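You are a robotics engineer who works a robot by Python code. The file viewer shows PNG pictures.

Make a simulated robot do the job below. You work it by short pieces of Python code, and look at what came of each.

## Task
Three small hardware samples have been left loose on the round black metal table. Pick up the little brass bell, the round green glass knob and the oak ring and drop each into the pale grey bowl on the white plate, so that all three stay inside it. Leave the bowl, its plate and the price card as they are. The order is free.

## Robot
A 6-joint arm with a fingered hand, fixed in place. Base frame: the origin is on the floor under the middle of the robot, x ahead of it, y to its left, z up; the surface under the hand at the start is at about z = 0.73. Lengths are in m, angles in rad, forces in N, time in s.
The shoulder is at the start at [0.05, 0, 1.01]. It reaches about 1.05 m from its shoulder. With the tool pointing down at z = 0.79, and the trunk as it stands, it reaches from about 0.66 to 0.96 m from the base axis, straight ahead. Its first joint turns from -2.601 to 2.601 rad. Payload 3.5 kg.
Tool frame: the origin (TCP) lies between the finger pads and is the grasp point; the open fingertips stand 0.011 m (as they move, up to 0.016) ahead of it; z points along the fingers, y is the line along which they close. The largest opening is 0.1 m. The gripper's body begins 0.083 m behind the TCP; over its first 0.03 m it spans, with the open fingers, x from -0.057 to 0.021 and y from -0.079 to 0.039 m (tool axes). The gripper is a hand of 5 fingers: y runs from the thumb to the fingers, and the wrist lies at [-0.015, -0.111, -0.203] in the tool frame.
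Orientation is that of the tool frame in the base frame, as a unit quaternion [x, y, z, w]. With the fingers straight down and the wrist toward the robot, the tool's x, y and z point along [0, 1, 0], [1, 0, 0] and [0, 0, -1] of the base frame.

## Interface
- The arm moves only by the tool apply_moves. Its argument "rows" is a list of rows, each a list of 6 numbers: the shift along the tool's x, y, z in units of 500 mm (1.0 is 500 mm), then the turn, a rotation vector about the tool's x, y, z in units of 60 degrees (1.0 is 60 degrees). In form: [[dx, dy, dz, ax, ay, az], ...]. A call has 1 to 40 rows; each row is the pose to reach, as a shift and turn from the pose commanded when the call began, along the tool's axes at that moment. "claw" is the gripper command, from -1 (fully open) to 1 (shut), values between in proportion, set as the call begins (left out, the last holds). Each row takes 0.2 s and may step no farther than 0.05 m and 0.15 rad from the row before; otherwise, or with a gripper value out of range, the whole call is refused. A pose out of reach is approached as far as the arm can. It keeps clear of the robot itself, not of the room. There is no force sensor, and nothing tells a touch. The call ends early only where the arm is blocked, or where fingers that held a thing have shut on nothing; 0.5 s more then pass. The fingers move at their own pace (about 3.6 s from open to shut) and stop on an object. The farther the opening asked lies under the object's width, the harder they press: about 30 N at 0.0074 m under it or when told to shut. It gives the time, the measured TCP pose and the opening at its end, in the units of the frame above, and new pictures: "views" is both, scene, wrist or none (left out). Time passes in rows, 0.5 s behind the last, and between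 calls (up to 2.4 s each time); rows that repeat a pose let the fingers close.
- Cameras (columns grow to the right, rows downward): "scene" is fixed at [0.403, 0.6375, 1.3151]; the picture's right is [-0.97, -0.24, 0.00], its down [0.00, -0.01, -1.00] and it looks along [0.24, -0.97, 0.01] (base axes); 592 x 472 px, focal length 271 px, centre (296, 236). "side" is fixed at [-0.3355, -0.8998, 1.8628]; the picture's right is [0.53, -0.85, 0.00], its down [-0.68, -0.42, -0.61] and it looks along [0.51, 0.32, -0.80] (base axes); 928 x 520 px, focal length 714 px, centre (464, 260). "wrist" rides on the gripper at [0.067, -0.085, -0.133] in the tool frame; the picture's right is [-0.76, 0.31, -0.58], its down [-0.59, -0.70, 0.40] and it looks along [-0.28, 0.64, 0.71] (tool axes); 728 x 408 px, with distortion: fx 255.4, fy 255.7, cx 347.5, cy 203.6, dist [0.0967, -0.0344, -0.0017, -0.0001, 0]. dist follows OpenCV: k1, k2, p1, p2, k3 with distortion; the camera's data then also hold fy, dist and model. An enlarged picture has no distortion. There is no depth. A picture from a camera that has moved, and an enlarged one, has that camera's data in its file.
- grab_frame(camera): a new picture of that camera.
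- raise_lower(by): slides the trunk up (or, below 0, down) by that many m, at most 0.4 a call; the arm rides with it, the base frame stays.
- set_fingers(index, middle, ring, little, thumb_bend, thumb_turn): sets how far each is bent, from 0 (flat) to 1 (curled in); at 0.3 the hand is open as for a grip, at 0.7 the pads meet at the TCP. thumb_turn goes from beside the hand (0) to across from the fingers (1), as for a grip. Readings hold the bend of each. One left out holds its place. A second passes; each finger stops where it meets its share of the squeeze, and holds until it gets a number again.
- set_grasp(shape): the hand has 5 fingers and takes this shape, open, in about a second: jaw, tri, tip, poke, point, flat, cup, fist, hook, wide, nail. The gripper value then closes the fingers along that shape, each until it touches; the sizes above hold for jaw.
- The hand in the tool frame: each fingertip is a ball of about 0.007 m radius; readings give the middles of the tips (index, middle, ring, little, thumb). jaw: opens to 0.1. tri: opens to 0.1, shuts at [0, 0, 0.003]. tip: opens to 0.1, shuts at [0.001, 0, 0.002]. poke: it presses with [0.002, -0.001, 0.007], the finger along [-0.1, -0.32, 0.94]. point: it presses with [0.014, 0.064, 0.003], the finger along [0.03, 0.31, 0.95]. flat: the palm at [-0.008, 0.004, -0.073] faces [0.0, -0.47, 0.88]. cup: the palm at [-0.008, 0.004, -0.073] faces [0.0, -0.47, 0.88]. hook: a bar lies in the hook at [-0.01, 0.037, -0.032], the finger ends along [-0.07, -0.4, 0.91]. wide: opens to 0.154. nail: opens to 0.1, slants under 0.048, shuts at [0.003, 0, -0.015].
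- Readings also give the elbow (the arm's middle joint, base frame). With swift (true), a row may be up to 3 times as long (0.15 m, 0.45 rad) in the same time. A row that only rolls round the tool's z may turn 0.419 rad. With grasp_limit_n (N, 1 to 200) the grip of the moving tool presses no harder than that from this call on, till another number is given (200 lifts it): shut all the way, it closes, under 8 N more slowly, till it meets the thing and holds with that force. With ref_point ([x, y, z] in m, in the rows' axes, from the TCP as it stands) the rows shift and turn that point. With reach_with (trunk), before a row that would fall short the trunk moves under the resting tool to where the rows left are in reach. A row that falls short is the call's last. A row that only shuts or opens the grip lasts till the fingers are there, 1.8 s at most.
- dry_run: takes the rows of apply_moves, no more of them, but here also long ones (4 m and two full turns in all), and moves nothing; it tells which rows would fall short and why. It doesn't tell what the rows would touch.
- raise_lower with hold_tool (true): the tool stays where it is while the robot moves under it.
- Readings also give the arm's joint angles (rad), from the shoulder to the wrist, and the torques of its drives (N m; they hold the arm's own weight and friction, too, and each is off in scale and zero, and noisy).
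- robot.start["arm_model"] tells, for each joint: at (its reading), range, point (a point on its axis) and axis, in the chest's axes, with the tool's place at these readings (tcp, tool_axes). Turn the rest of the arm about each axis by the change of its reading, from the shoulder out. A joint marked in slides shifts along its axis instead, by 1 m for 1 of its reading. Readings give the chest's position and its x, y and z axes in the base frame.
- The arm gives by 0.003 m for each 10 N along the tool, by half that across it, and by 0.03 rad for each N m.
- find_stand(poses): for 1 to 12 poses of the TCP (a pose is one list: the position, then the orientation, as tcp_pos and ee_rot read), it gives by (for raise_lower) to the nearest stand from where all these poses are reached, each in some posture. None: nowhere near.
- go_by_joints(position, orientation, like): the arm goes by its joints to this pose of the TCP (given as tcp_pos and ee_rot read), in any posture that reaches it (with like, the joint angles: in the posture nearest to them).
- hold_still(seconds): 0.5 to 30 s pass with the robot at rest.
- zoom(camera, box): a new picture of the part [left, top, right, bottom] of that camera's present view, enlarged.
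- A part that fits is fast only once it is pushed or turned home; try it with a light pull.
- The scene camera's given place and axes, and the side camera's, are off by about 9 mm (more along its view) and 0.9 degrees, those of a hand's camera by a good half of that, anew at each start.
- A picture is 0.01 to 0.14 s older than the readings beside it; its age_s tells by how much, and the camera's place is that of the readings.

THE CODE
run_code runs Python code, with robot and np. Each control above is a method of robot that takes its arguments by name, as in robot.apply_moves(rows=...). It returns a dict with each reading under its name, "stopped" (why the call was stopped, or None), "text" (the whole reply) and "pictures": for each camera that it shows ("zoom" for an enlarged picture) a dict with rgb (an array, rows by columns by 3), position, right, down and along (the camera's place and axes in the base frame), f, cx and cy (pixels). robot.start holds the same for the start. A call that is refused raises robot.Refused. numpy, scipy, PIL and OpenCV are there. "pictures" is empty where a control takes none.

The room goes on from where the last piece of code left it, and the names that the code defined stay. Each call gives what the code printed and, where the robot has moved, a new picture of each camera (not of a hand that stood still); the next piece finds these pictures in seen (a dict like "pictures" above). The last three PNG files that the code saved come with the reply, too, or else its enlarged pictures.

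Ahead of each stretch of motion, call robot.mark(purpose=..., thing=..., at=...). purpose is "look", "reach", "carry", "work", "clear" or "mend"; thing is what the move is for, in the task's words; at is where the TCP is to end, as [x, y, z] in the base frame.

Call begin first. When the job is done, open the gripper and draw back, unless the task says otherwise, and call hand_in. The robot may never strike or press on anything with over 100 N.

Request:
begin()

```text
The code runs in /workdir/runs/start0.
clock: 0.0
tcp_pos: [0.525, -0.3293, 1.0426]
ee_rot: [0.707, 0.707, 0.0, 0.0]
width: 0.0999
shape: jaw
bend: [0.3, 0.3, 0.3, 0.3, 0.3, 0.98]
fingertips: [[0.0056, 0.0558, 0.0004], [-0.0108, 0.0573, 0.0039], [-0.0277, 0.0566, -0.0002], [-0.0427, 0.0529, -0.021], [-0.0003, -0.058, 0.003]]
joint angles: [0.757, 2.014, 0.0, 0.073, 0.428, -1.518, -0.672]
joint torques: [-3.32, 14.07, 0.04, 12.08, 0.63, 0.7, 0.01]
elbow: [0.3496, -0.2815, 1.2056]
trunk travel left (down, up): [-0.505, 0.205]
chest position: [0.0002, -0.0005, 1.0099]
chest axes: [[1.0, 0.0, -0.0003], [0.0, 1.0, 0.0002], [0.0003, -0.0002, 1.0]]
at 0 s; pictures: scene, wrist, side
```

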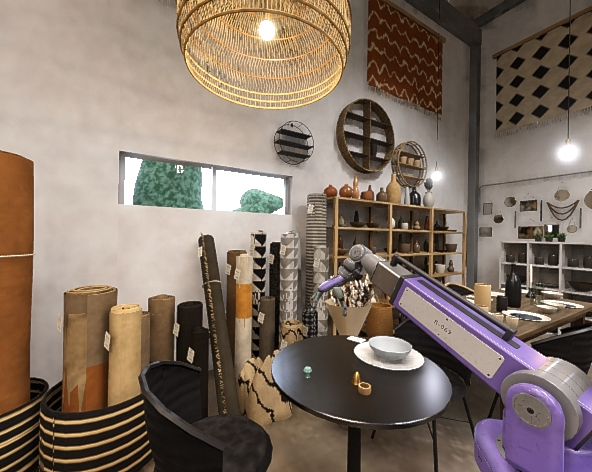

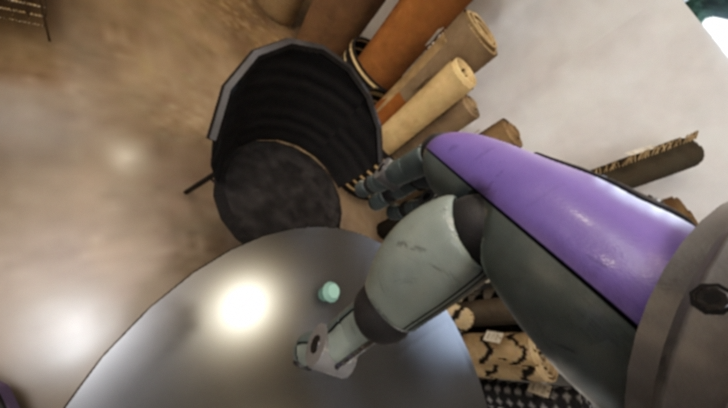

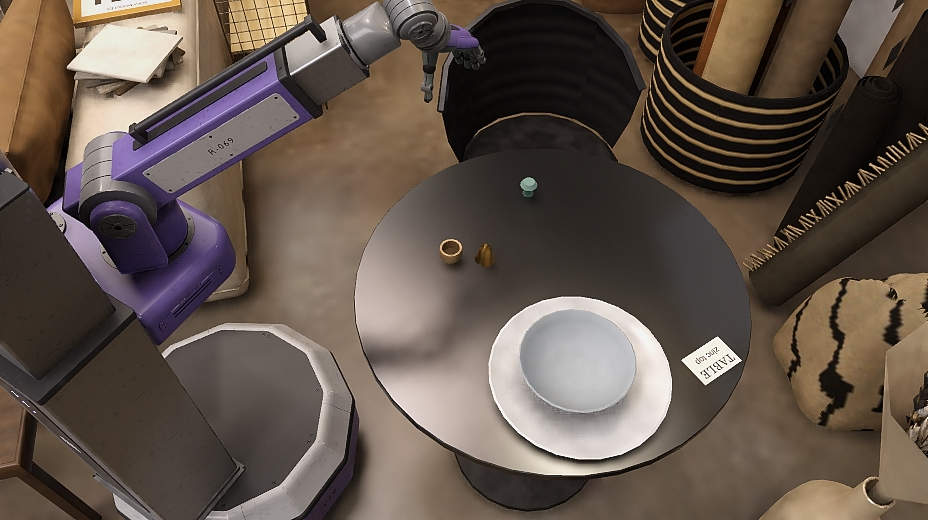

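```python
import cv2
from PIL import Image
print({k:(v if k not in('pictures',) else list(v)) for k,v in robot.start.items()})
for c,p in robot.start['pictures'].items():
    print(c,{k:v for k,v in p.items() if k!='rgb'})
z1=robot.zoom(camera='side',box=[420,160,570,280])
z2=robot.zoom(camera='scene',box=[290,345,390,410])
z3=robot.zoom(camera='scene',box=[265,310,465,440])
for z in (z1,z2,z3):
    p=z['pictures']['zoom'];print({k:v for k,v in p.items() if k!='rgb'},p['rgb'].shape)
```

```text
{'stopped': None, 'text': 'clock: 0.0\ntcp_pos: [0.525, -0.3293, 1.0426]\nee_rot: [0.707, 0.707, 0.0, 0.0]\nwidth: 0.0999\nshape: jaw\nbend: [0.3, 0.3, 0.3, 0.3, 0.3, 0.98]\nfingertips: [[0.0056, 0.0558, 0.0004], [-0.0108, 0.0573, 0.0039], [-0.0277, 0.0566, -0.0002], [-0.0427, 0.0529, -0.021], [-0.0003, -0.058, 0.003]]\njoint angles: [0.757, 2.014, 0.0, 0.073, 0.428, -1.518, -0.672]\njoint torques: [-3.32, 14.07, 0.04, 12.08, 0.63, 0.7, 0.01]\nelbow: [0.3496, -0.2815, 1.2056]\ntrunk travel left (down, up): [-0.505, 0.205]\nchest position: [0.0002, -0.0005, 1.0099]\nchest axes: [[1.0, 0.0, -0.0003], [0.0, 1.0, 0.0002], [0.0003, -0.0002, 1.0]]', 'clock': 0.0, 'tcp_pos': [0.525, -0.3293, 1.0426], 'ee_rot': [0.707, 0.707, 0.0, 0.0], 'width': 0.0999, 'shape': 'jaw', 'bend': [0.3, 0.3, 0.3, 0.3, 0.3, 0.98], 'fingertips': [[0.0056, 0.0558, 0.0004], [-0.0108, 0.0573, 0.0039], [-0.0277, 0.0566, -0.0002], [-0.0427, 0.0529, -0.021], [-0.0003, -0.058, 0.003]], 'joint angles': [0.757, 2.014, 0.0, 0.073, 0.428, -1.518, -0.672], 'joint torques': [-3.32, 14.07, 0.04, 12.08, 0.63, 0.7, 0.01], 'elbow': [0.3496, -0.2815, 1.2056], 'trunk travel left (down, up)': [-0.505, 0.205], 'chest position': [0.0002, -0.0005, 1.0099], 'chest axes': [[1.0, 0.0, -0.0003], [0.0, 1.0, 0.0002], [0.0003, -0.0002, 1.0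]], 'pictures': ['scene', 'wrist', 'side'], 'arm_model': {'at': [0.758, 2.01324, 0.0, 0.07348, 0.42708, -1.51774, -0.67143], 'range': [[-2.56563, 2.56563], [0.66323, 2.40855], [0.0, 0.0], [0.0, 0.33161], [-2.86234, 2.86234], [-2.00713, 2.00713], [-3.00197, 3.00197]], 'point': [[0.0497, 0.0001, -0.1297], [0.0497, 0.0002, 0.0003], [0.2859, -0.2235, 0.1546], [0.3472, -0.2815, 0.1946], [0.3472, -0.2815, 0.1946], [0.4128, -0.3436, 0.2375], [0.4519, -0.3436, 0.1856]], 'axis': [[0.0003, -0.0002, -1.0], [-0.6875, -0.7262, -0.0001], [0.0, 0.0, 0.0], [0.6561, -0.6212, 0.4285], [0.6561, -0.6212, 0.4285], [-0.4968, -0.783, -0.3744], [0.602, -0.0002, -0.7985]], 'slides': [False, False, False, True, False, False, False], 'tcp': [0.5241, -0.3287, 0.0346], 'tool_axes': [[0.0, 1.0, -0.0002], [1.0, 0.0, 0.0003], [0.0003, -0.0002, -1.0]]}}
scene {'position': array([0.403 , 0.6375, 1.3151]), 'right': array([-0.9714, -0.2376,  0.    ]), 'down': array([ 0.0021, -0.0086, -1.    ]), 'along': array([ 0.2375, -0.9713,  0.0089]), 'f': 270.6, 'cx': 296.0, 'cy': 236.0, 'age_s': 0.077}
wrist {'position': array([ 0.4395, -0.2618,  1.1774]), 'right': array([ 0.3069, -0.7577,  0.576 ]), 'down': array([-0.7032, -0.5882, -0.3994]), 'along': array([ 0.6414, -0.2824, -0.7133]), 'f': 255.4, 'cx': 347.5, 'cy': 203.6, 'fy': 255.7, 'dist': array([ 0.0967, -0.0344, -0.0017, -0.0001,  0.    ]), 'model': 'radial', 'age_s': 0.072}
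side {'position': array([-0.3355, -0.8998,  1.8628]), 'right': array([ 0.5286, -0.8489,  0.    ]), 'down': array([-0.6757, -0.4208, -0.6052]), 'along': array([ 0.5138,  0.3199, -0.796 ]), 'f': 714.3, 'cx': 464.0, 'cy': 260.0, 'age_s': 0.088}
{'position': array([-0.3355, -0.8998,  1.8628]), 'right': array([ 0.5286, -0.8489,  0.    ]), 'down': array([-0.6757, -0.4208, -0.6052]), 'along': array([ 0.5138,  0.3199, -0.796 ]), 'f': 3095.5, 'cx': 329.7, 'cy': 433.3, 'age_s': 0.088} (520, 928, 3)
{'position': array([0.403 , 0.6375, 1.3151]), 'right': array([-0.9714, -0.2376,  0.    ]), 'down': array([ 0.0021, -0.0086, -1.    ]), 'along': array([ 0.2375, -0.9713,  0.0089]), 'f': 1601.8, 'cx': 35.5, 'cy': -601.7, 'age_s': 0.077} (472, 592, 3)
{'position': array([0.403 , 0.6375, 1.3151]), 'right': array([-0.9714, -0.2376,  0.    ]), 'down': array([ 0.0021, -0.0086, -1.    ]), 'along': array([ 0.2375, -0.9713,  0.0089]), 'f': 800.9, 'cx': 91.8, 'cy': -175.4, 'age_s': 0.077} (472, 592, 3)
at 0 s; pictures: 002_zoom.png, 003_zoom.png, 004_zoom.png
```

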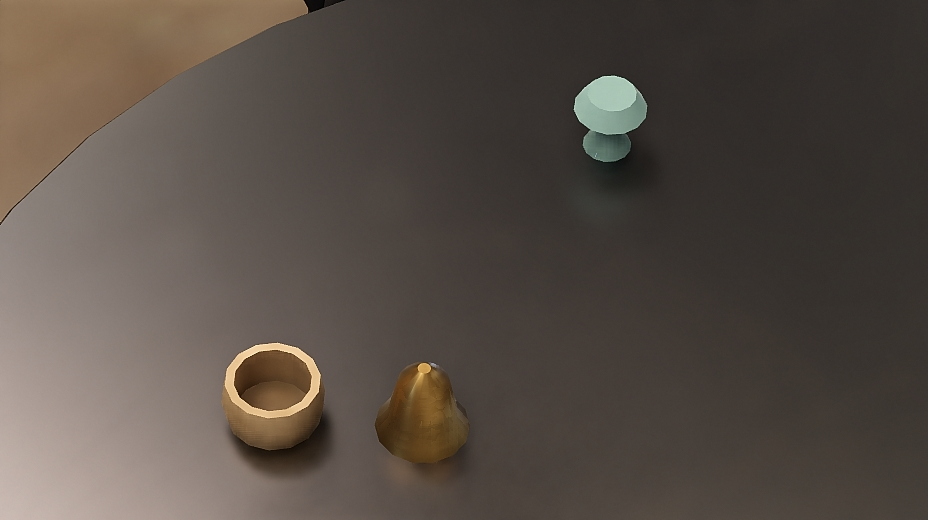

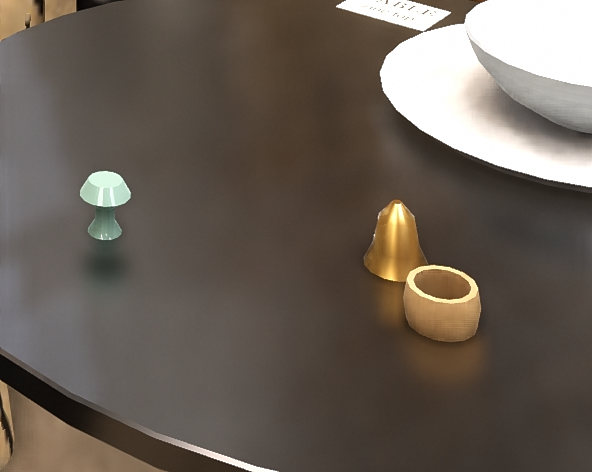

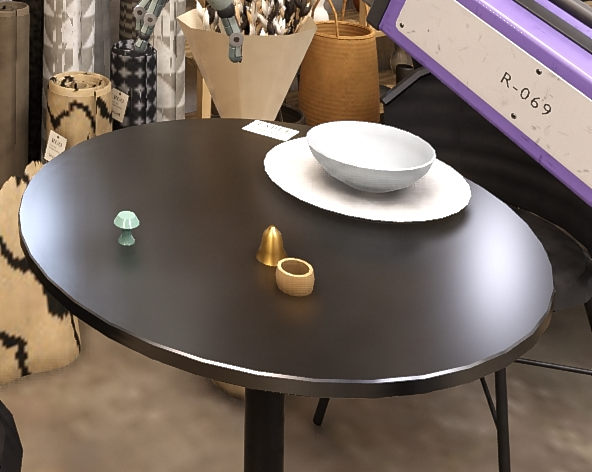

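```python
from scipy.spatial.transform import Rotation as Rot
def ray(p,u,v):
    if 'dist' in p and p.get('dist') is not None:
        K=np.array([[p['f'],0,p['cx']],[0,p['fy'],p['cy']],[0,0,1]])
        x,y=cv2.undistortPoints(np.array([[[u,v]]],float),K,np.array(p['dist']))[0,0]
    else:
        x=(u-p['cx'])/p['f'];y=(v-p['cy'])/p['f']
    d=x*np.array(p['right'])+y*np.array(p['down'])+np.array(p['along'])
    return np.array(p['position']),d/np.linalg.norm(d)
def proj(p,X):
    d=np.array(X)-p['position'];c=np.array([d@p['right'],d@p['down'],d@p['along']])
    if 'dist' in p and p.get('dist') is not None:
        K=np.array([[p['f'],0,p['cx']],[0,p['fy'],p['cy']],[0,0,1]])
        return cv2.projectPoints(c[None],np.zeros(3),np.zeros(3),K,np.array(p['dist']))[0][0,0]
    return np.array([p['cx']+p['f']*c[0]/c[2],p['cy']+p['f']*c[1]/c[2]])
def onz(p,u,v,z):
    o,d=ray(p,u,v);return o+d*(z-o[2])/d[2]
def tri(rs):
    A=np.zeros((3,3));b=np.zeros(3)
    for o,d in rs:
        M=np.eye(3)-np.outer(d,d);A+=M;b+=M@o
    X=np.linalg.solve(A,b)
    return X,[np.linalg.norm(np.cross(X-o,d)) for o,d in rs]
np.set_printoptions(precision=4,suppress=True)
S1=z1['pictures']['zoom'];C1=z2['pictures']['zoom'];C2=z3['pictures']['zoom']
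for n,a,b in [('knobtop',(612,93),(105,177)),('belltop',(424,368),(397,202)),('ringtop',(273,380),(442,284))]:
    print(n,tri([ray(S1,*a),ray(C1,*b)]))
print(onz(S1,607,144,.73),onz(C1,105,231,.73))
z4=robot.zoom(camera='side',box=[390,10,530,110])
z5=robot.zoom(camera='scene',box=[305,240,395,320])
z6=robot.zoom(camera='wrist',box=[270,255,390,335])
S2=z4['pictures']['zoom'];C3=z5['pictures']['zoom'];W0=z6['pictures']['zoom']
R0=Rot.from_quat(robot.start['ee_rot']).as_matrix();P0=np.array(robot.start['tcp_pos'])
def draw(p,pts,name):
    im=np.ascontiguousarray(p['rgb']).copy()
    for X in pts:
        u=proj(p,X);cv2.circle(im,(int(round(u[0])),int(round(u[1]))),3,(255,0,0),1)
    Image.fromarray(im).save(name)
tips=[P0+R0@np.array(t) for t in robot.start['fingertips']]
draw(S2,tips,'a.png');draw(C3,tips,'b.png');draw(W0,tips,'c.png')
print([proj(S2,t) for t in tips],[proj(C3,t) for t in tips])
```

```text
knobtop (array([ 0.6195, -0.469 ,  0.7758]), [np.float64(0.005242347403224766), np.float64(0.0052423474032247865)])
belltop (array([ 0.4216, -0.4804,  0.7781]), [np.float64(0.002902346456759003), np.float64(0.002902346456758864)])
ringtop (array([ 0.3925, -0.4185,  0.7591]), [np.float64(0.002914809009284504), np.float64(0.0029148090092844265)])
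[ 0.6209 -0.466   0.73  ] [ 0.628  -0.4917  0.73  ]
[array([471.4692, 263.8321]), array([513.2857, 285.2522]), array([553.4947, 292.7999]), array([586.1652, 263.4111]), array([306.9707, 456.0754])] [array([ 68.6928, 438.1262]), array([ 71.1285, 436.4211]), array([ 77.0626, 422.6957]), array([ 86.9117, 384.2536]), array([258.4421, 452.5094])]
at 0 s; pictures: a.png, b.png, c.png
```

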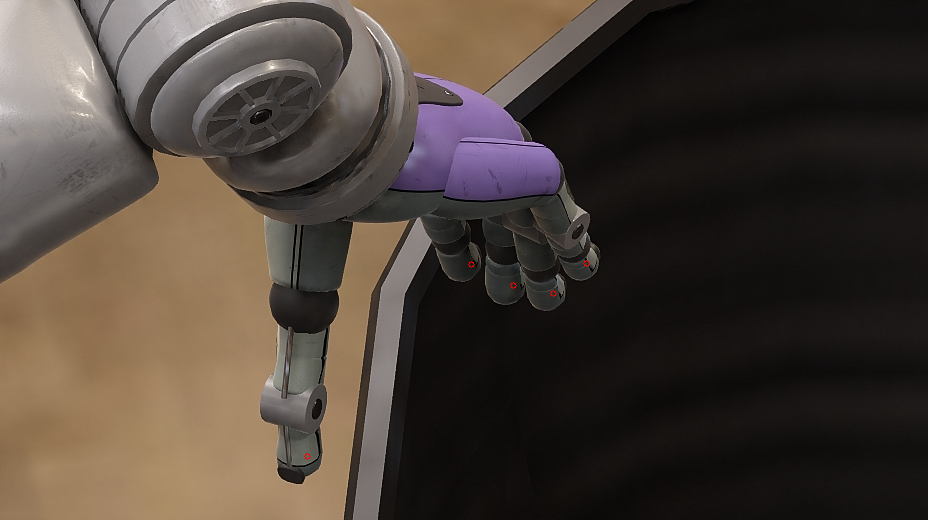

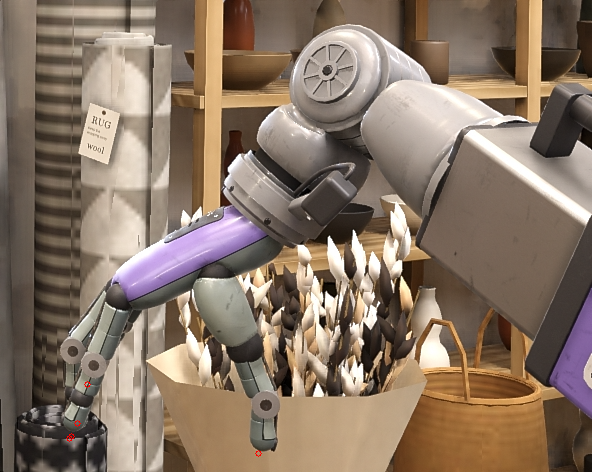

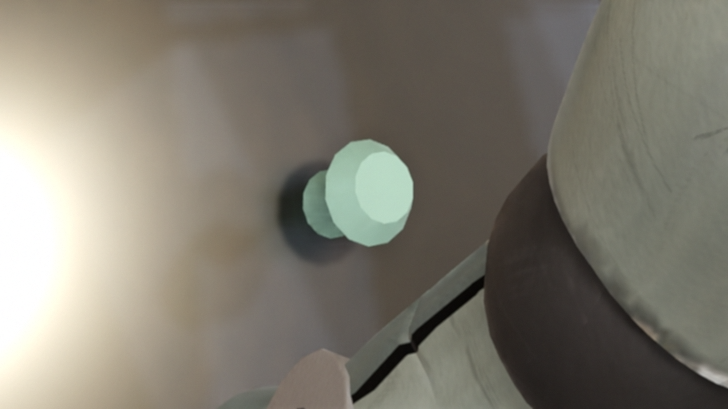

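```python
def corr_from(p,pred,act):
    a=ray(p,*act)[1];b=ray(p,*pred)[1]
    ax=np.cross(a,b);return Rot.from_rotvec(ax/np.linalg.norm(ax)*np.arcsin(np.linalg.norm(ax))).as_matrix()
CS=corr_from(S2,(480,310),(471,310));CC=corr_from(C3,(160,445),(165.5,431))
def fix(p,C):
    q=dict(p)
    for k in('right','down','along'):q[k]=C@np.array(p[k])
    return q
for n,a,b in [('knobtop',(612,93),(105,177)),('belltop',(424,368),(397,202)),('ringtop',(273,380),(442,284)),('knobbase',(607,144),(105,231))]:
    print(n,tri([ray(fix(S1,CS),*a),ray(fix(C1,CC),*b)]))
print('w',tri([ray(fix(S1,CS),612,93),ray(fix(C1,CC),105,177),ray(W0,383,187)]),onz(W0,383,187,.772))
def zm(c,box):
    return robot.zoom(camera=c,box=box)['pictures']['zoom']
S3=fix(zm('side',[470,285,750,470]),CS)
C4=fix(zm('scene',[340,320,440,385]),CC)
C5=fix(zm('scene',[340,365,385,401]),CC)
```

```text
knobtop (array([ 0.626 , -0.4686,  0.7663]), [np.float64(0.002459675970491419), np.float64(0.002459675970491613)])
belltop (array([ 0.427 , -0.4794,  0.7686]), [np.float64(0.0005751765039916518), np.float64(0.0005751765039918293)])
ringtop (array([ 0.3976, -0.4171,  0.75  ]), [np.float64(0.0007081442635778974), np.float64(0.0007081442635777768)])
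knobbase (array([ 0.6263, -0.4684,  0.7287]), [np.float64(0.001969681586800446), np.float64(0.0019696815868002855)])
w (array([ 0.6241, -0.4688,  0.7661]), [np.float64(0.0009377338993324404), np.float64(0.004134508709202633), np.float64(0.003261869653906768)]) [ 0.618  -0.4654  0.772 ]
at 0 s; pictures: 008_zoom.png, 009_zoom.png, 010_zoom.png
```

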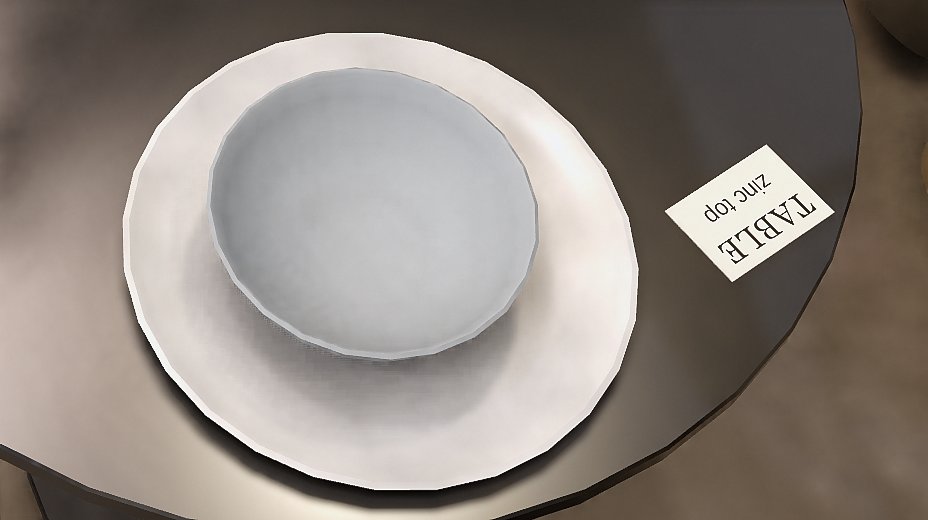

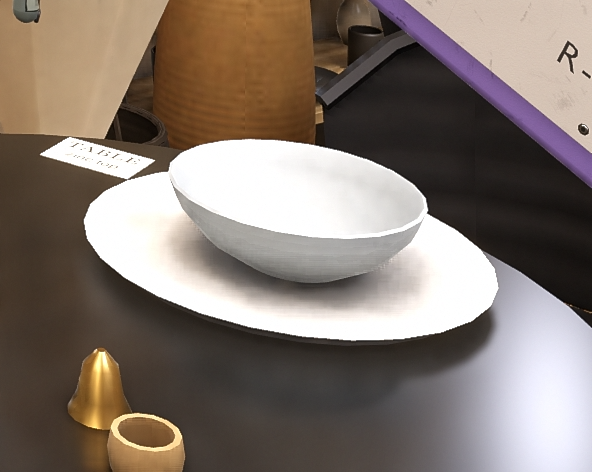

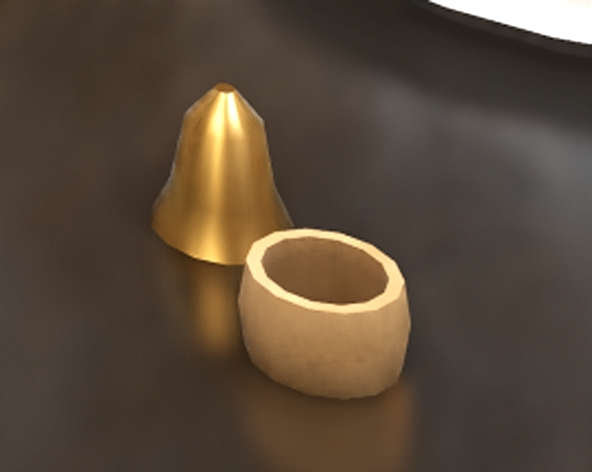

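```python
from scipy.optimize import least_squares
S1f=fix(S1,CS);C1f=fix(C1,CC)
def fitcirc(obs,x0):
    def f(x):
        r=[]
        for p,pts in obs:
            for u,v in pts:
                X=onz(p,u,v,x[2]);r.append(np.hypot(X[0]-x[0],X[1]-x[1])-x[3])
        return r
    s=least_squares(f,x0);return s.x,np.abs(s.fun).max()
print('bowl',fitcirc([(S3,[(208,205),(232,120),(310,72),(400,72),(480,110),(537,200),(528,275),(470,338),(390,360),(305,343),(235,282)]),(C4,[(168,170),(200,145),(255,139),(330,148),(395,173),(427,208),(405,229),(340,239),(260,230),(195,203)])],[.4,-.73,.8,.09]))
print('plate',fitcirc([(S3,[(123,230),(158,128),(280,42),(385,33),(540,101),(638,270),(605,400),(430,490),(260,453),(143,332)]),(C4,[(84,222),(110,187),(497,285),(470,322),(370,340),(250,325),(130,280),(460,235)])],[.4,-.73,.75,.15]))
for a,b in [((666,210),(126,179)),((767,145),(41,154)),((834,211),(70,137)),((732,281),(155,160))]:
    print('card',tri([ray(S3,*a),ray(C4,*b)]))
def drawc(p,circs,name,crop=None,sc=1):
    im=np.ascontiguousarray(p['rgb']).copy()
    im=cv2.resize(im,None,fx=sc,fy=sc,interpolation=cv2.INTER_CUBIC)
    for (x,y,z,r) in circs:
        pts=np.array([proj(p,[x+r*np.cos(t),y+r*np.sin(t),z])*sc for t in np.linspace(0,2*np.pi,40)])
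        cv2.polylines(im,[np.round(pts).astype(np.int32)],True,(255,0,0),1)
    if crop is not None: im=im[crop[1]*sc:crop[3]*sc,crop[0]*sc:crop[2]*sc]
    Image.fromarray(im).save(name)
b=(.427,-.4794);rg=(.3976,-.4171);k=(.625,-.4686)
circs=[(*b,.724,.021),(*b,.738,.0155),(*b,.759,.0115),(*b,.7686,.003),(*rg,.75,.0205),(*rg,.737,.022),(*rg,.724,.020),(*k,.7663,.011),(*k,.756,.0175),(*k,.727,.012)]
drawc(S1f,circs,'a.png',[200,50,700,490],2);drawc(C1f,circs,'b.png',[50,150,520,360],2)
```

```text
bowl (array([ 0.28  , -0.7464,  0.7917,  0.1007]), np.float64(0.0039849184459497256))
plate (array([ 0.2875, -0.7554,  0.7399,  0.1604]), np.float64(0.006173608181527068))
card (array([ 0.4144, -0.8995,  0.7262]), [np.float64(0.0008467126728795486), np.float64(0.0008467126728796138)])
card (array([ 0.4944, -0.938 ,  0.7281]), [np.float64(0.0005946707827933226), np.float64(0.0005946707827932424)])
card (array([ 0.4693, -0.9914,  0.7279]), [np.float64(0.0010103179624521288), np.float64(0.0010103179624520182)])
card (array([ 0.3878, -0.9534,  0.7265]), [np.float64(0.0011051418969372996), np.float64(0.001105141896937164)])
at 0 s; pictures: a.png, b.png
```

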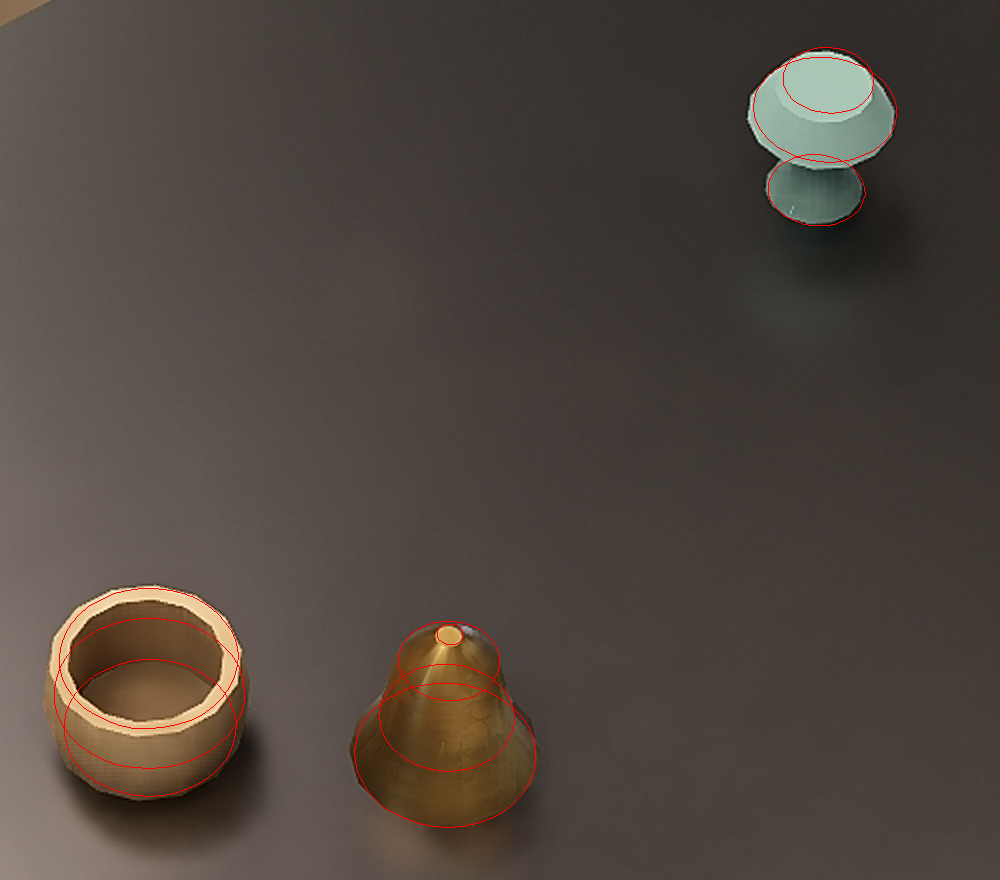

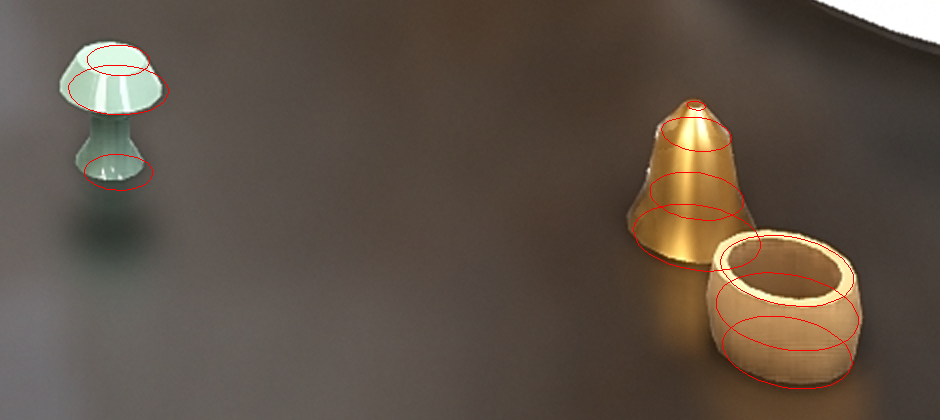

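```python
cmdP=P0.copy();cmdR=Rot.from_quat([.70711,.70711,0,0]).as_matrix()
def torows(Ps,Rs=None):
    rows=[]
    for i,P in enumerate(Ps):
        rv=np.zeros(3) if Rs is None else Rot.from_matrix(cmdR.T@Rs[i]).as_rotvec()
        rows.append([*map(float,cmdR.T@(np.array(P)-cmdP)/.5),*map(float,rv/(np.pi/3))])
    return rows
def path(way,vmax=.04,acc=.012,rad=.04):
    # polyline with rounded corners, eased speed; returns one point per row
    W=[cmdP.copy()]+[np.array(w,float) for w in way];pts=[W[0]]
    for i in range(1,len(W)-1):
        a,b,c=W[i-1],W[i],W[i+1];la=np.linalg.norm(b-a);lc=np.linalg.norm(c-b)
        p=b+(a-b)/la*min(rad,la*.5);q=b+(c-b)/lc*min(rad,lc*.5)
        for t in np.linspace(0,1,30):pts.append((1-t)**2*p+2*t*(1-t)*b+t*t*q)
    pts.append(W[-1]);pts=np.array(pts)
    s=np.r_[0,np.cumsum(np.linalg.norm(np.diff(pts,axis=0),axis=1))];L=s[-1]
    v=min(vmax,np.sqrt(L*acc));ta=v/acc;T=L/v+ta;n=max(1,int(np.ceil(T)))
    out=[]
    for t in np.linspace(0,T,n+1)[1:]:
        d=.5*acc*t*t if t<ta else (L-.5*acc*(T-t)**2 if t>T-ta else .5*v*ta+v*(t-ta))
        out.append(np.array([np.interp(d,s,pts[:,j]) for j in range(3)]))
    return out
def show(r):
    print({k:r[k] for k in('stopped','clock','tcp_pos','ee_rot','width','bend','fingertips','joint angles','joint torques')})
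def run(Ps,Rs=None,**kw):
    global cmdP,cmdR,last
    r=robot.apply_moves(rows=torows(Ps,Rs),**kw);last=r
    cmdP=np.array(Ps[-1]).copy()
    if Rs is not None:cmdR=Rs[-1]
    show(r)
    if r['stopped']:print(r['text'])
    return r
def cl(w):return float(1-w/.05)
print(robot.dry_run(rows=torows([[.625,-.467,.83],[.625,-.467,.75],[.625,-.467,.85],[.28,-.745,.85],[.28,-.745,.775],[.28,-.745,.85],[.427,-.477,.83],[.427,-.477,.75],[.398,-.415,.85],[.398,-.415,.745]]))['text'])
```

```text
every row is in reach
fingertips at the last pose, as now bent (base frame): [[0.452, -0.409, 0.746], [0.454, -0.426, 0.742], [0.454, -0.443, 0.746], [0.45, -0.458, 0.767], [0.339, -0.415, 0.743]]
at 0 s; pictures: scene, wrist, side
```

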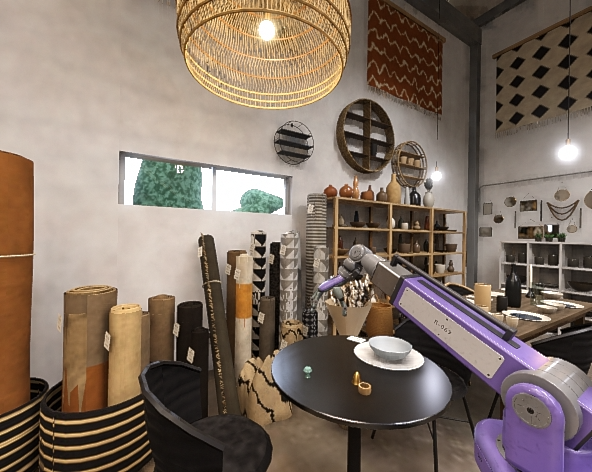

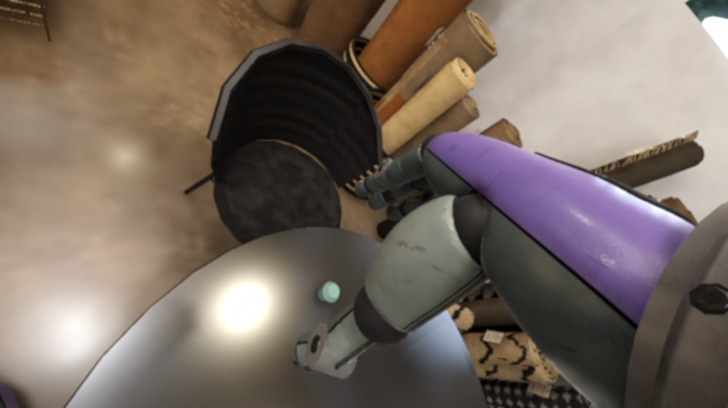

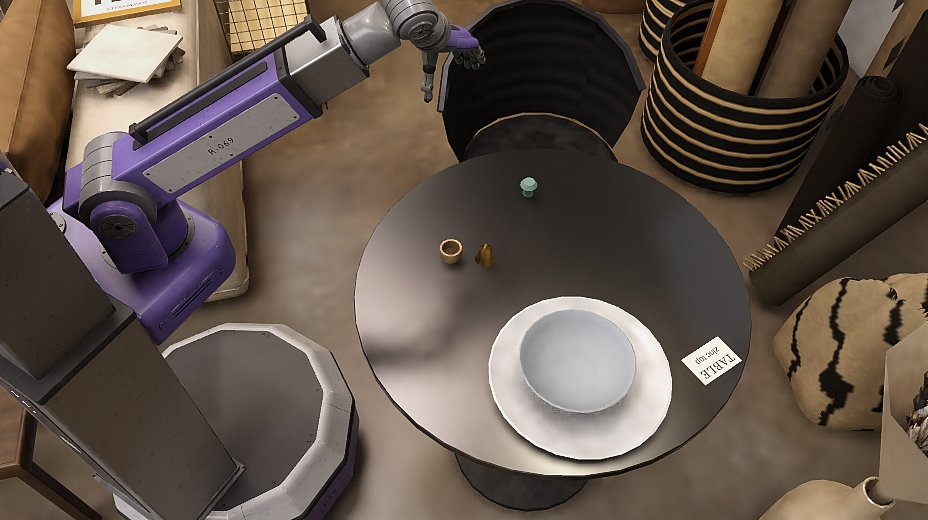

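```python
robot.mark(purpose='reach',thing='round green glass knob',at=[.625,-.467,.75])
r=robot.set_grasp(shape='tri');show(r)
r=run(path([[.625,-.467,.85],[.625,-.467,.80]]),claw=cl(.066),grasp_limit_n=10,views='wrist')
def look(X,half=(60,40),cams=('side','scene','wrist')):
    out={}
    for c in cams:
        if c=='wrist':
            p=robot.grab_frame(camera='wrist')['pictures']['wrist'];h=(130,73);C=np.eye(3)
        else:
            p=robot.start['pictures'][c];C=CS if c=='side' else CC;h=(78,44) if c=='side' else (40,32)
        u=proj(fix(p,C),X);H,Wd=p['rgb'].shape[:2]
        u=[int(np.clip(u[0],h[0],Wd-h[0])),int(np.clip(u[1],h[1],H-h[1]))]
        out[c]=fix(zm(c,[u[0]-h[0],u[1]-h[1],u[0]+h[0],u[1]+h[1]]),C)
    return out
def tipsof(r):
    R=Rot.from_quat(r['ee_rot']).as_matrix();return [np.array(r['tcp_pos'])+R@np.array(t) for t in r['fingertips']]
L1=look([.625,-.467,.775]);T1=tipsof(r)
for c,n in zip(L1,'abc'):
    draw(L1[c],T1+[[.625,-.4686,.7663]],n+'.png');print(c,[proj(L1[c],t).round() for t in T1])
```

```text
{'stopped': None, 'clock': 0.9, 'tcp_pos': [0.525, -0.3293, 1.0426], 'ee_rot': [0.707, 0.707, 0.0, 0.0], 'width': 0.0998, 'bend': [0.31, 0.3, 0.9, 0.91, 0.29, 0.98], 'fingertips': [[0.0088, 0.0557, 0.0005], [-0.0085, 0.0573, 0.0038], [-0.0236, -0.0152, -0.0342], [-0.0353, -0.0136, -0.0413], [-0.0003, -0.058, 0.003]], 'joint angles': [0.757, 2.014, 0.0, 0.073, 0.428, -1.518, -0.672], 'joint torques': [-3.19, 14.46, 0.04, 11.94, 0.69, 0.65, 0.06]}
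{'stopped': None, 'clock': 4.2, 'tcp_pos': [0.6243, -0.4674, 0.801], 'ee_rot': [0.707, 0.707, -0.001, -0.001], 'width': 0.0666, 'bend': [0.43, 0.43, 0.94, 0.96, 0.44, 0.99], 'fingertips': [[0.009, 0.0401, 0.0042], [-0.0092, 0.0409, 0.0035], [-0.0235, -0.0168, -0.0411], [-0.0341, -0.0168, -0.0474], [-0.0003, -0.0407, 0.0031]], 'joint angles': [0.806, 1.564, 0.0, 0.188, 0.499, -1.134, -0.92], 'joint torques': [-3.18, 19.24, -0.08, 0.04, 0.73, 0.49, 0.12]}
side [array([502., 144.]), array([548., 160.]), array([518., 184.]), array([547., 182.]), array([415., 292.])]
scene [array([227., 198.]), array([233., 182.]), array([336., 104.]), array([339.,  85.]), array([371., 203.])]
wrist [array([432.,  48.]), array([485.,  84.]), array([614., 269.]), array([679., 291.]), array([349., 359.])]
at 4 s; pictures: scene, wrist, side, a.png, b.png, c.png
```

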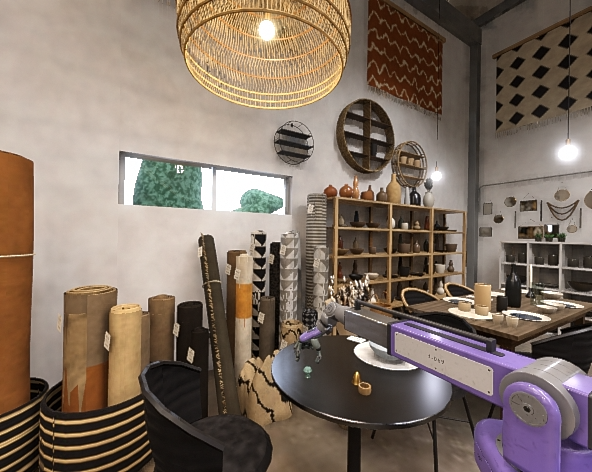

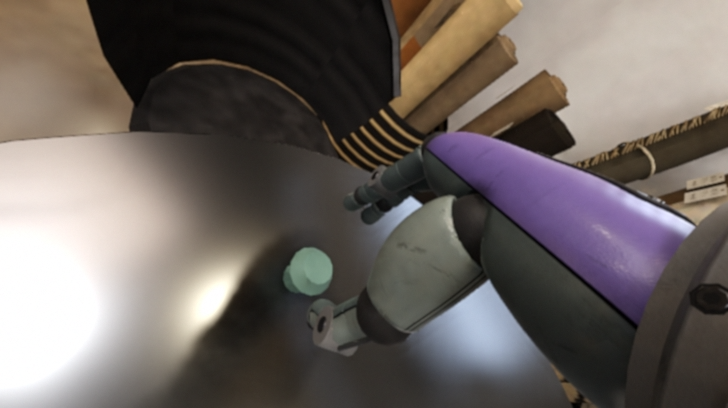

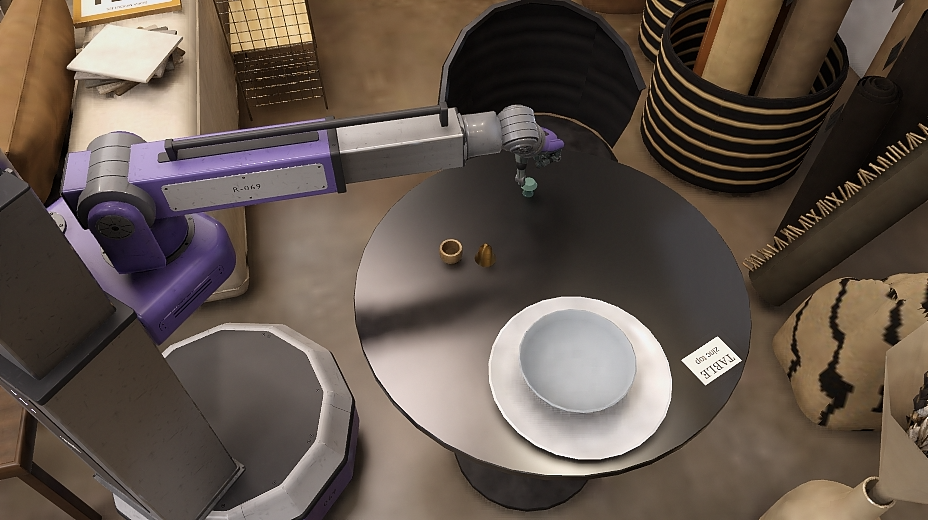

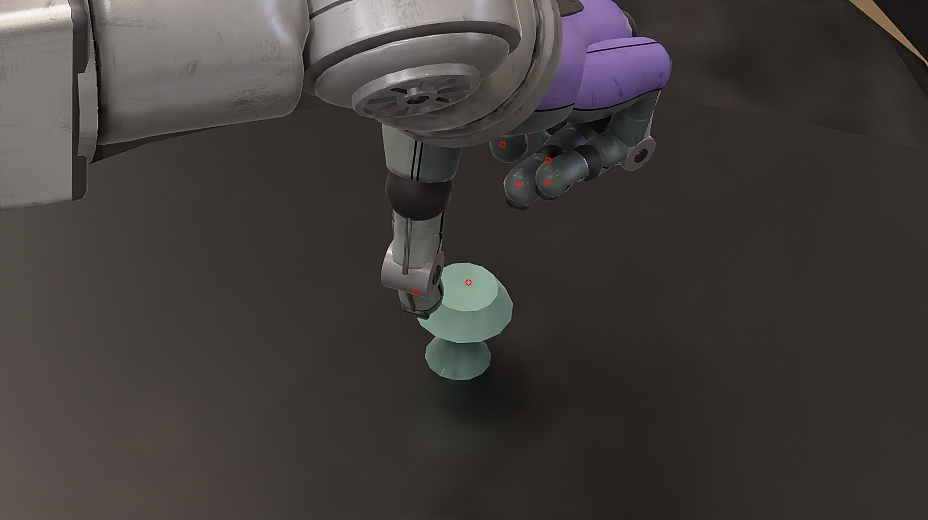

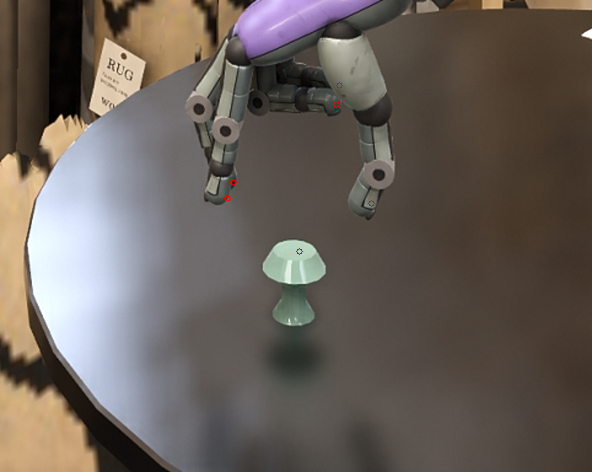

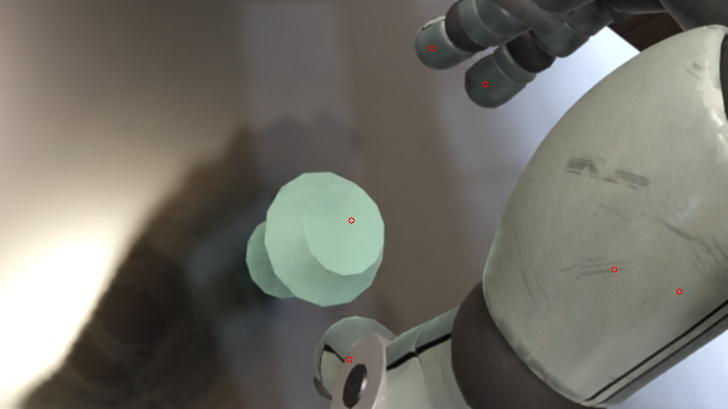

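```python
cs=corr_from(L1['side'],(490,200),(495,200));cc=corr_from(L1['scene'],(299,200),(290,197));CW=corr_from(L1['wrist'],(420,160),(424,159.5))
CS2=cs@CS;CC2=cc@CC
rs=[ray(fix(L1['side'],cs),468,287),ray(fix(L1['scene'],cc),294,248),ray(fix(L1['wrist'],CW),344,229),ray(fix(W0,np.eye(3)),383,187)]
print(tri(rs[:3]),tri(rs[:2]),tri(rs))
for n,a,b in [('knobtop',(612,93),(105,177)),('belltop',(424,368),(397,202)),('ringtop',(273,380),(442,284)),('knobbase',(607,144),(105,231))]:
    print(n,tri([ray(fix(S1,CS2),*a),ray(fix(C1,CC2),*b)]))
```

```text
(array([ 0.622 , -0.4679,  0.7661]), [np.float64(0.0005280818719492841), np.float64(0.0007599923507262105), np.float64(0.0011410165968484029)]) (array([ 0.6224, -0.4684,  0.7664]), [np.float64(0.00022938312338422316), np.float64(0.00022938312338462182)]) (array([ 0.6216, -0.468 ,  0.7662]), [np.float64(0.0006509962835330263), np.float64(0.0010347570903714908), np.float64(0.0010633027130242444), np.float64(0.0010898291892620542)])
knobtop (array([ 0.6219, -0.4675,  0.767 ]), [np.float64(0.0005659246656463395), np.float64(0.0005659246656462297)])
belltop (array([ 0.4234, -0.4782,  0.7693]), [np.float64(0.00136163129659076), np.float64(0.0013616312965908663)])
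ringtop (array([ 0.3942, -0.4159,  0.7506]), [np.float64(0.001131719950131952), np.float64(0.0011317199501317714)])
knobbase (array([ 0.6223, -0.4673,  0.7295]), [np.float64(5.2706530335467544e-05), np.float64(5.2706530335208284e-05)])
at 4 s; pictures: none, as the robot has not moved
```

```python
CS=CS2;CC=CC2
robot.mark(purpose='reach',thing='round green glass knob',at=[.622,-.468,.752])
r=run(path([[.6225,-.4678,.7515]],acc=.008))
r=run([cmdP.copy()],claw=1,grasp_limit_n=10)
L=look([.622,-.468,.765])
```

```text
{'stopped': None, 'clock': 5.7, 'tcp_pos': [0.622, -0.4669, 0.7529], 'ee_rot': [0.707, 0.707, 0.001, -0.001], 'width': 0.0666, 'bend': [0.43, 0.43, 0.94, 0.96, 0.44, 0.99], 'fingertips': [[0.009, 0.0401, 0.0042], [-0.0092, 0.0409, 0.0035], [-0.0235, -0.0168, -0.0411], [-0.0341, -0.0168, -0.0474], [-0.0003, -0.0407, 0.0031]], 'joint angles': [0.808, 1.491, 0.0, 0.188, 0.518, -1.073, -0.962], 'joint torques': [-3.87, 18.75, 0.44, -1.69, 0.65, 0.47, 0.0]}
{'stopped': None, 'clock': 8.5, 'tcp_pos': [0.6223, -0.4672, 0.753], 'ee_rot': [0.707, 0.707, -0.001, -0.001], 'width': 0.024, 'bend': [0.63, 0.62, 0.97, 1.0, 0.57, 1.0], 'fingertips': [[0.0093, 0.0163, 0.004], [-0.0086, 0.0167, 0.0035], [-0.0234, -0.0192, -0.0466], [-0.0312, -0.0172, -0.0557], [0.0003, -0.0252, 0.0028]], 'joint angles': [0.808, 1.492, 0.0, 0.188, 0.518, -1.073, -0.962], 'joint torques': [-3.7, 18.85, 0.23, -1.46, 0.75, 0.47, 0.05]}
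at 8 s; pictures: scene, wrist, side, 022_zoom.png, 023_zoom.png, 025_zoom.png
```

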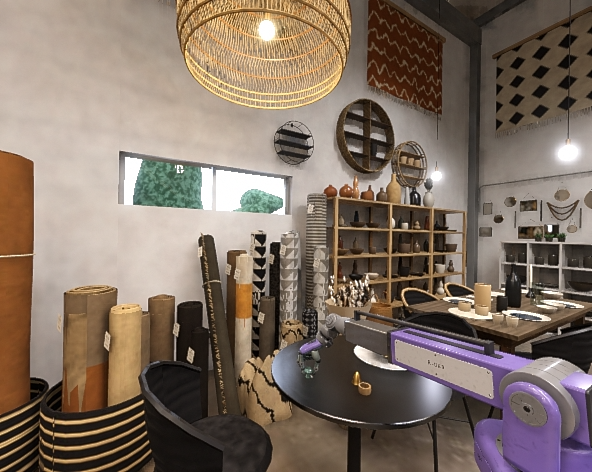

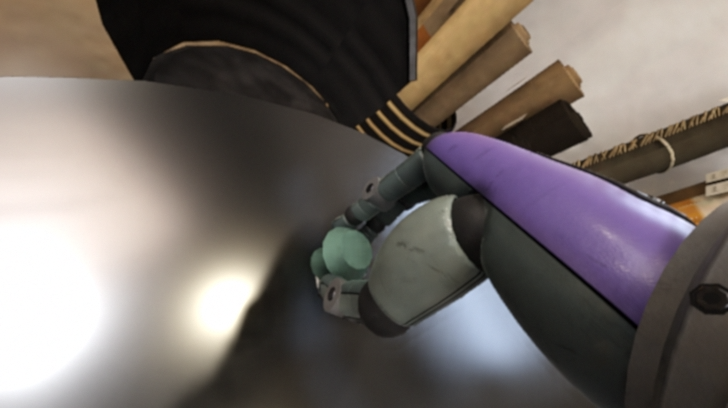

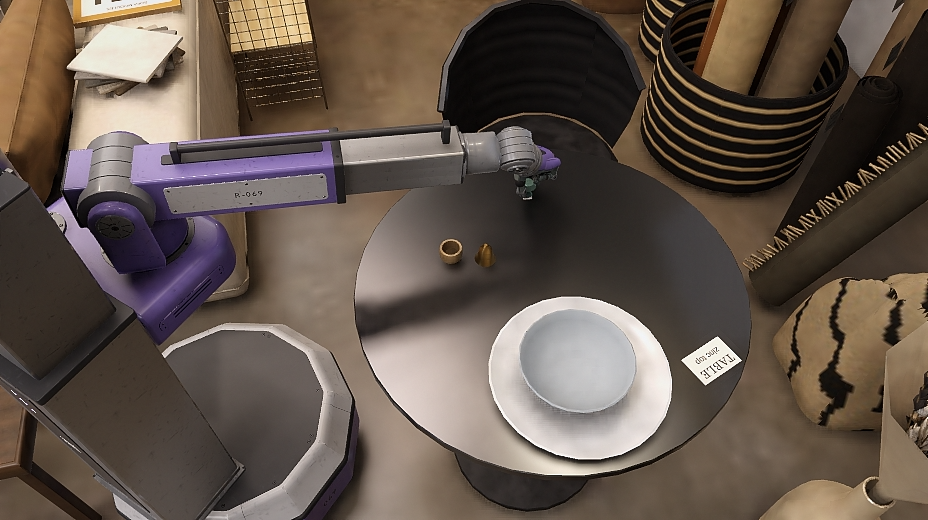

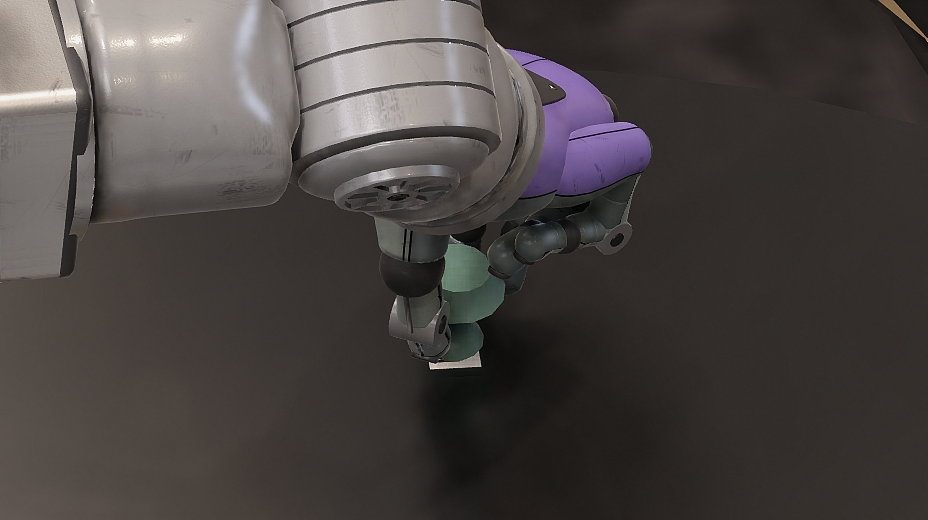

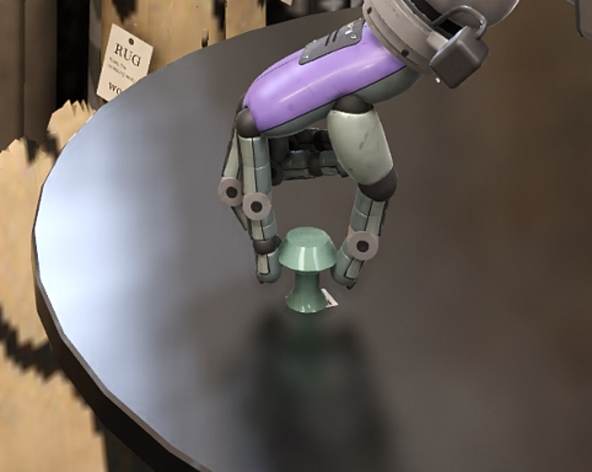

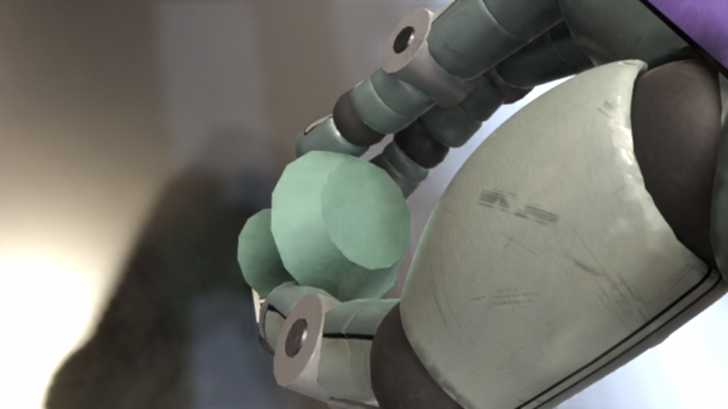

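```python
Image.fromarray(cv2.resize(L['side']['rgb'][230:400,380:560],None,fx=4,fy=4,interpolation=cv2.INTER_CUBIC)).save('a.png')
Image.fromarray(cv2.resize(L['scene']['rgb'][210:340,240:390],None,fx=5,fy=5,interpolation=cv2.INTER_CUBIC)).save('b.png')
print(onz(L['side'],430,369,.729),onz(L['side'],481,367,.729),onz(L['scene'],337,305,.729),onz(L['scene'],325,289,.729))
print('bowl',fitcirc([(fix(S3,cs),[(208,205),(232,120),(310,72),(400,72),(480,110),(537,200),(528,275),(470,338),(390,360),(305,343),(235,282)]),(fix(C4,cc),[(168,170),(200,145),(255,139),(330,148),(395,173),(427,208),(405,229),(340,239),(260,230),(195,203)])],[.4,-.73,.8,.09]))
```

```text
[ 0.6016 -0.4672  0.729 ] [ 0.6122 -0.4823  0.729 ] [ 0.602  -0.4676  0.729 ] [ 0.6118 -0.4832  0.729 ]
bowl (array([ 0.2769, -0.7444,  0.7916,  0.1006]), np.float64(0.0057486360206976395))
at 8 s; pictures: a.png, b.png
```

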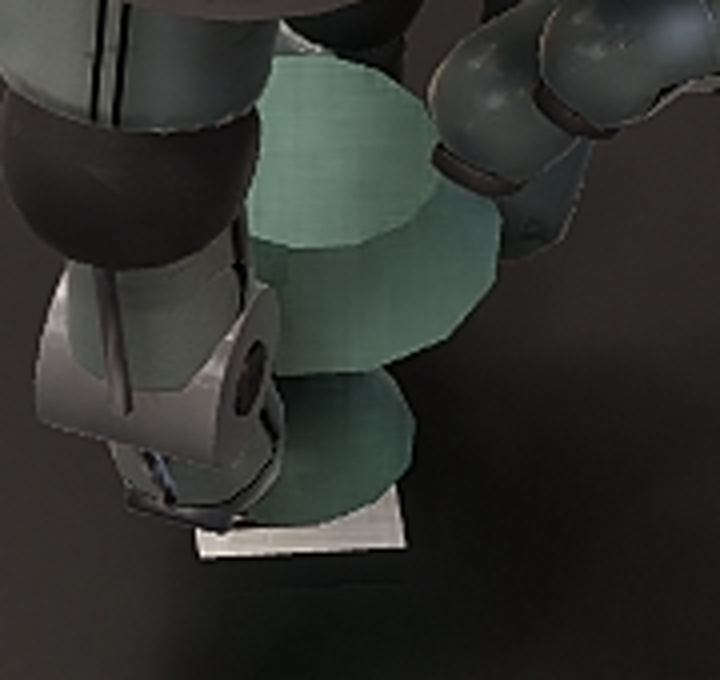

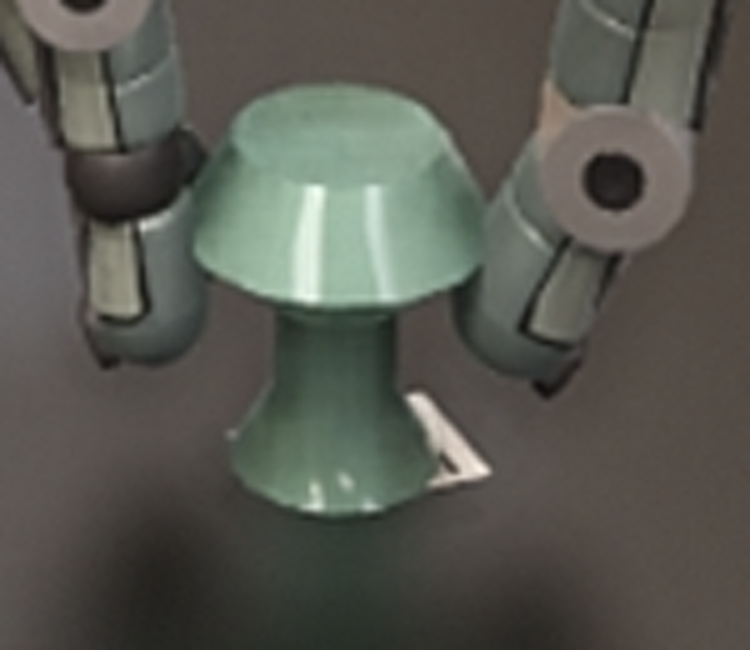

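```python
C4f=fix(C4,cc)
sil=[(185,212),(205,240),(240,264),(275,278),(315,283),(350,278),(380,266),(405,246),(420,227)]
for z in [.785,.775,.765,.755,.745,.74,.735,.73]:
    print(z,np.round([np.hypot(*(onz(C4f,u,v,z)[:2]-[.2745,-.745])) for u,v in sil],3))
```

```text
0.785 [0.105 0.132 0.155 0.167 0.166 0.154 0.135 0.113 0.102]
0.775 [0.093 0.112 0.133 0.144 0.143 0.132 0.115 0.099 0.097]
0.765 [0.085 0.095 0.111 0.121 0.12  0.11  0.097 0.089 0.099]
0.755 [0.085 0.08  0.089 0.098 0.097 0.089 0.081 0.086 0.107]
0.745 [0.092 0.07  0.069 0.075 0.075 0.07  0.071 0.09  0.12 ]
0.74 [0.097 0.068 0.06  0.064 0.064 0.061 0.068 0.094 0.128]
0.735 [0.104 0.068 0.052 0.052 0.053 0.054 0.067 0.1   0.137]
0.73 [0.112 0.071 0.046 0.041 0.042 0.048 0.069 0.106 0.146]
at 8 s; pictures: none, as the robot has not moved
```

```python
D=[.281,-.766,.776]
robot.mark(purpose='carry',thing='round green glass knob',at=D)
r=run(path([[cmdP[0],cmdP[1],.85],[D[0],D[1],.855],D],rad=.06))
L=look([D[0],D[1],.775])
```

```text
{'stopped': None, 'clock': 12.7, 'tcp_pos': [0.2793, -0.7667, 0.7772], 'ee_rot': [0.707, 0.707, 0.001, -0.001], 'width': 0.0213, 'bend': [0.62, 0.64, 1.0, 1.0, 0.57, 1.0], 'fingertips': [[0.0093, 0.0163, 0.004], [-0.0091, 0.0147, 0.004], [-0.0233, -0.0191, -0.0545], [-0.0313, -0.0171, -0.0625], [0.0001, -0.0244, 0.0034]], 'joint angles': [1.421, 1.536, 0.0, 0.309, 0.642, -1.452, -1.471], 'joint torques': [-2.97, 21.61, 0.31, 0.07, 0.89, 0.29, 0.04]}
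at 13 s; pictures: scene, wrist, side, 028_zoom.png, 029_zoom.png, 031_zoom.png
```

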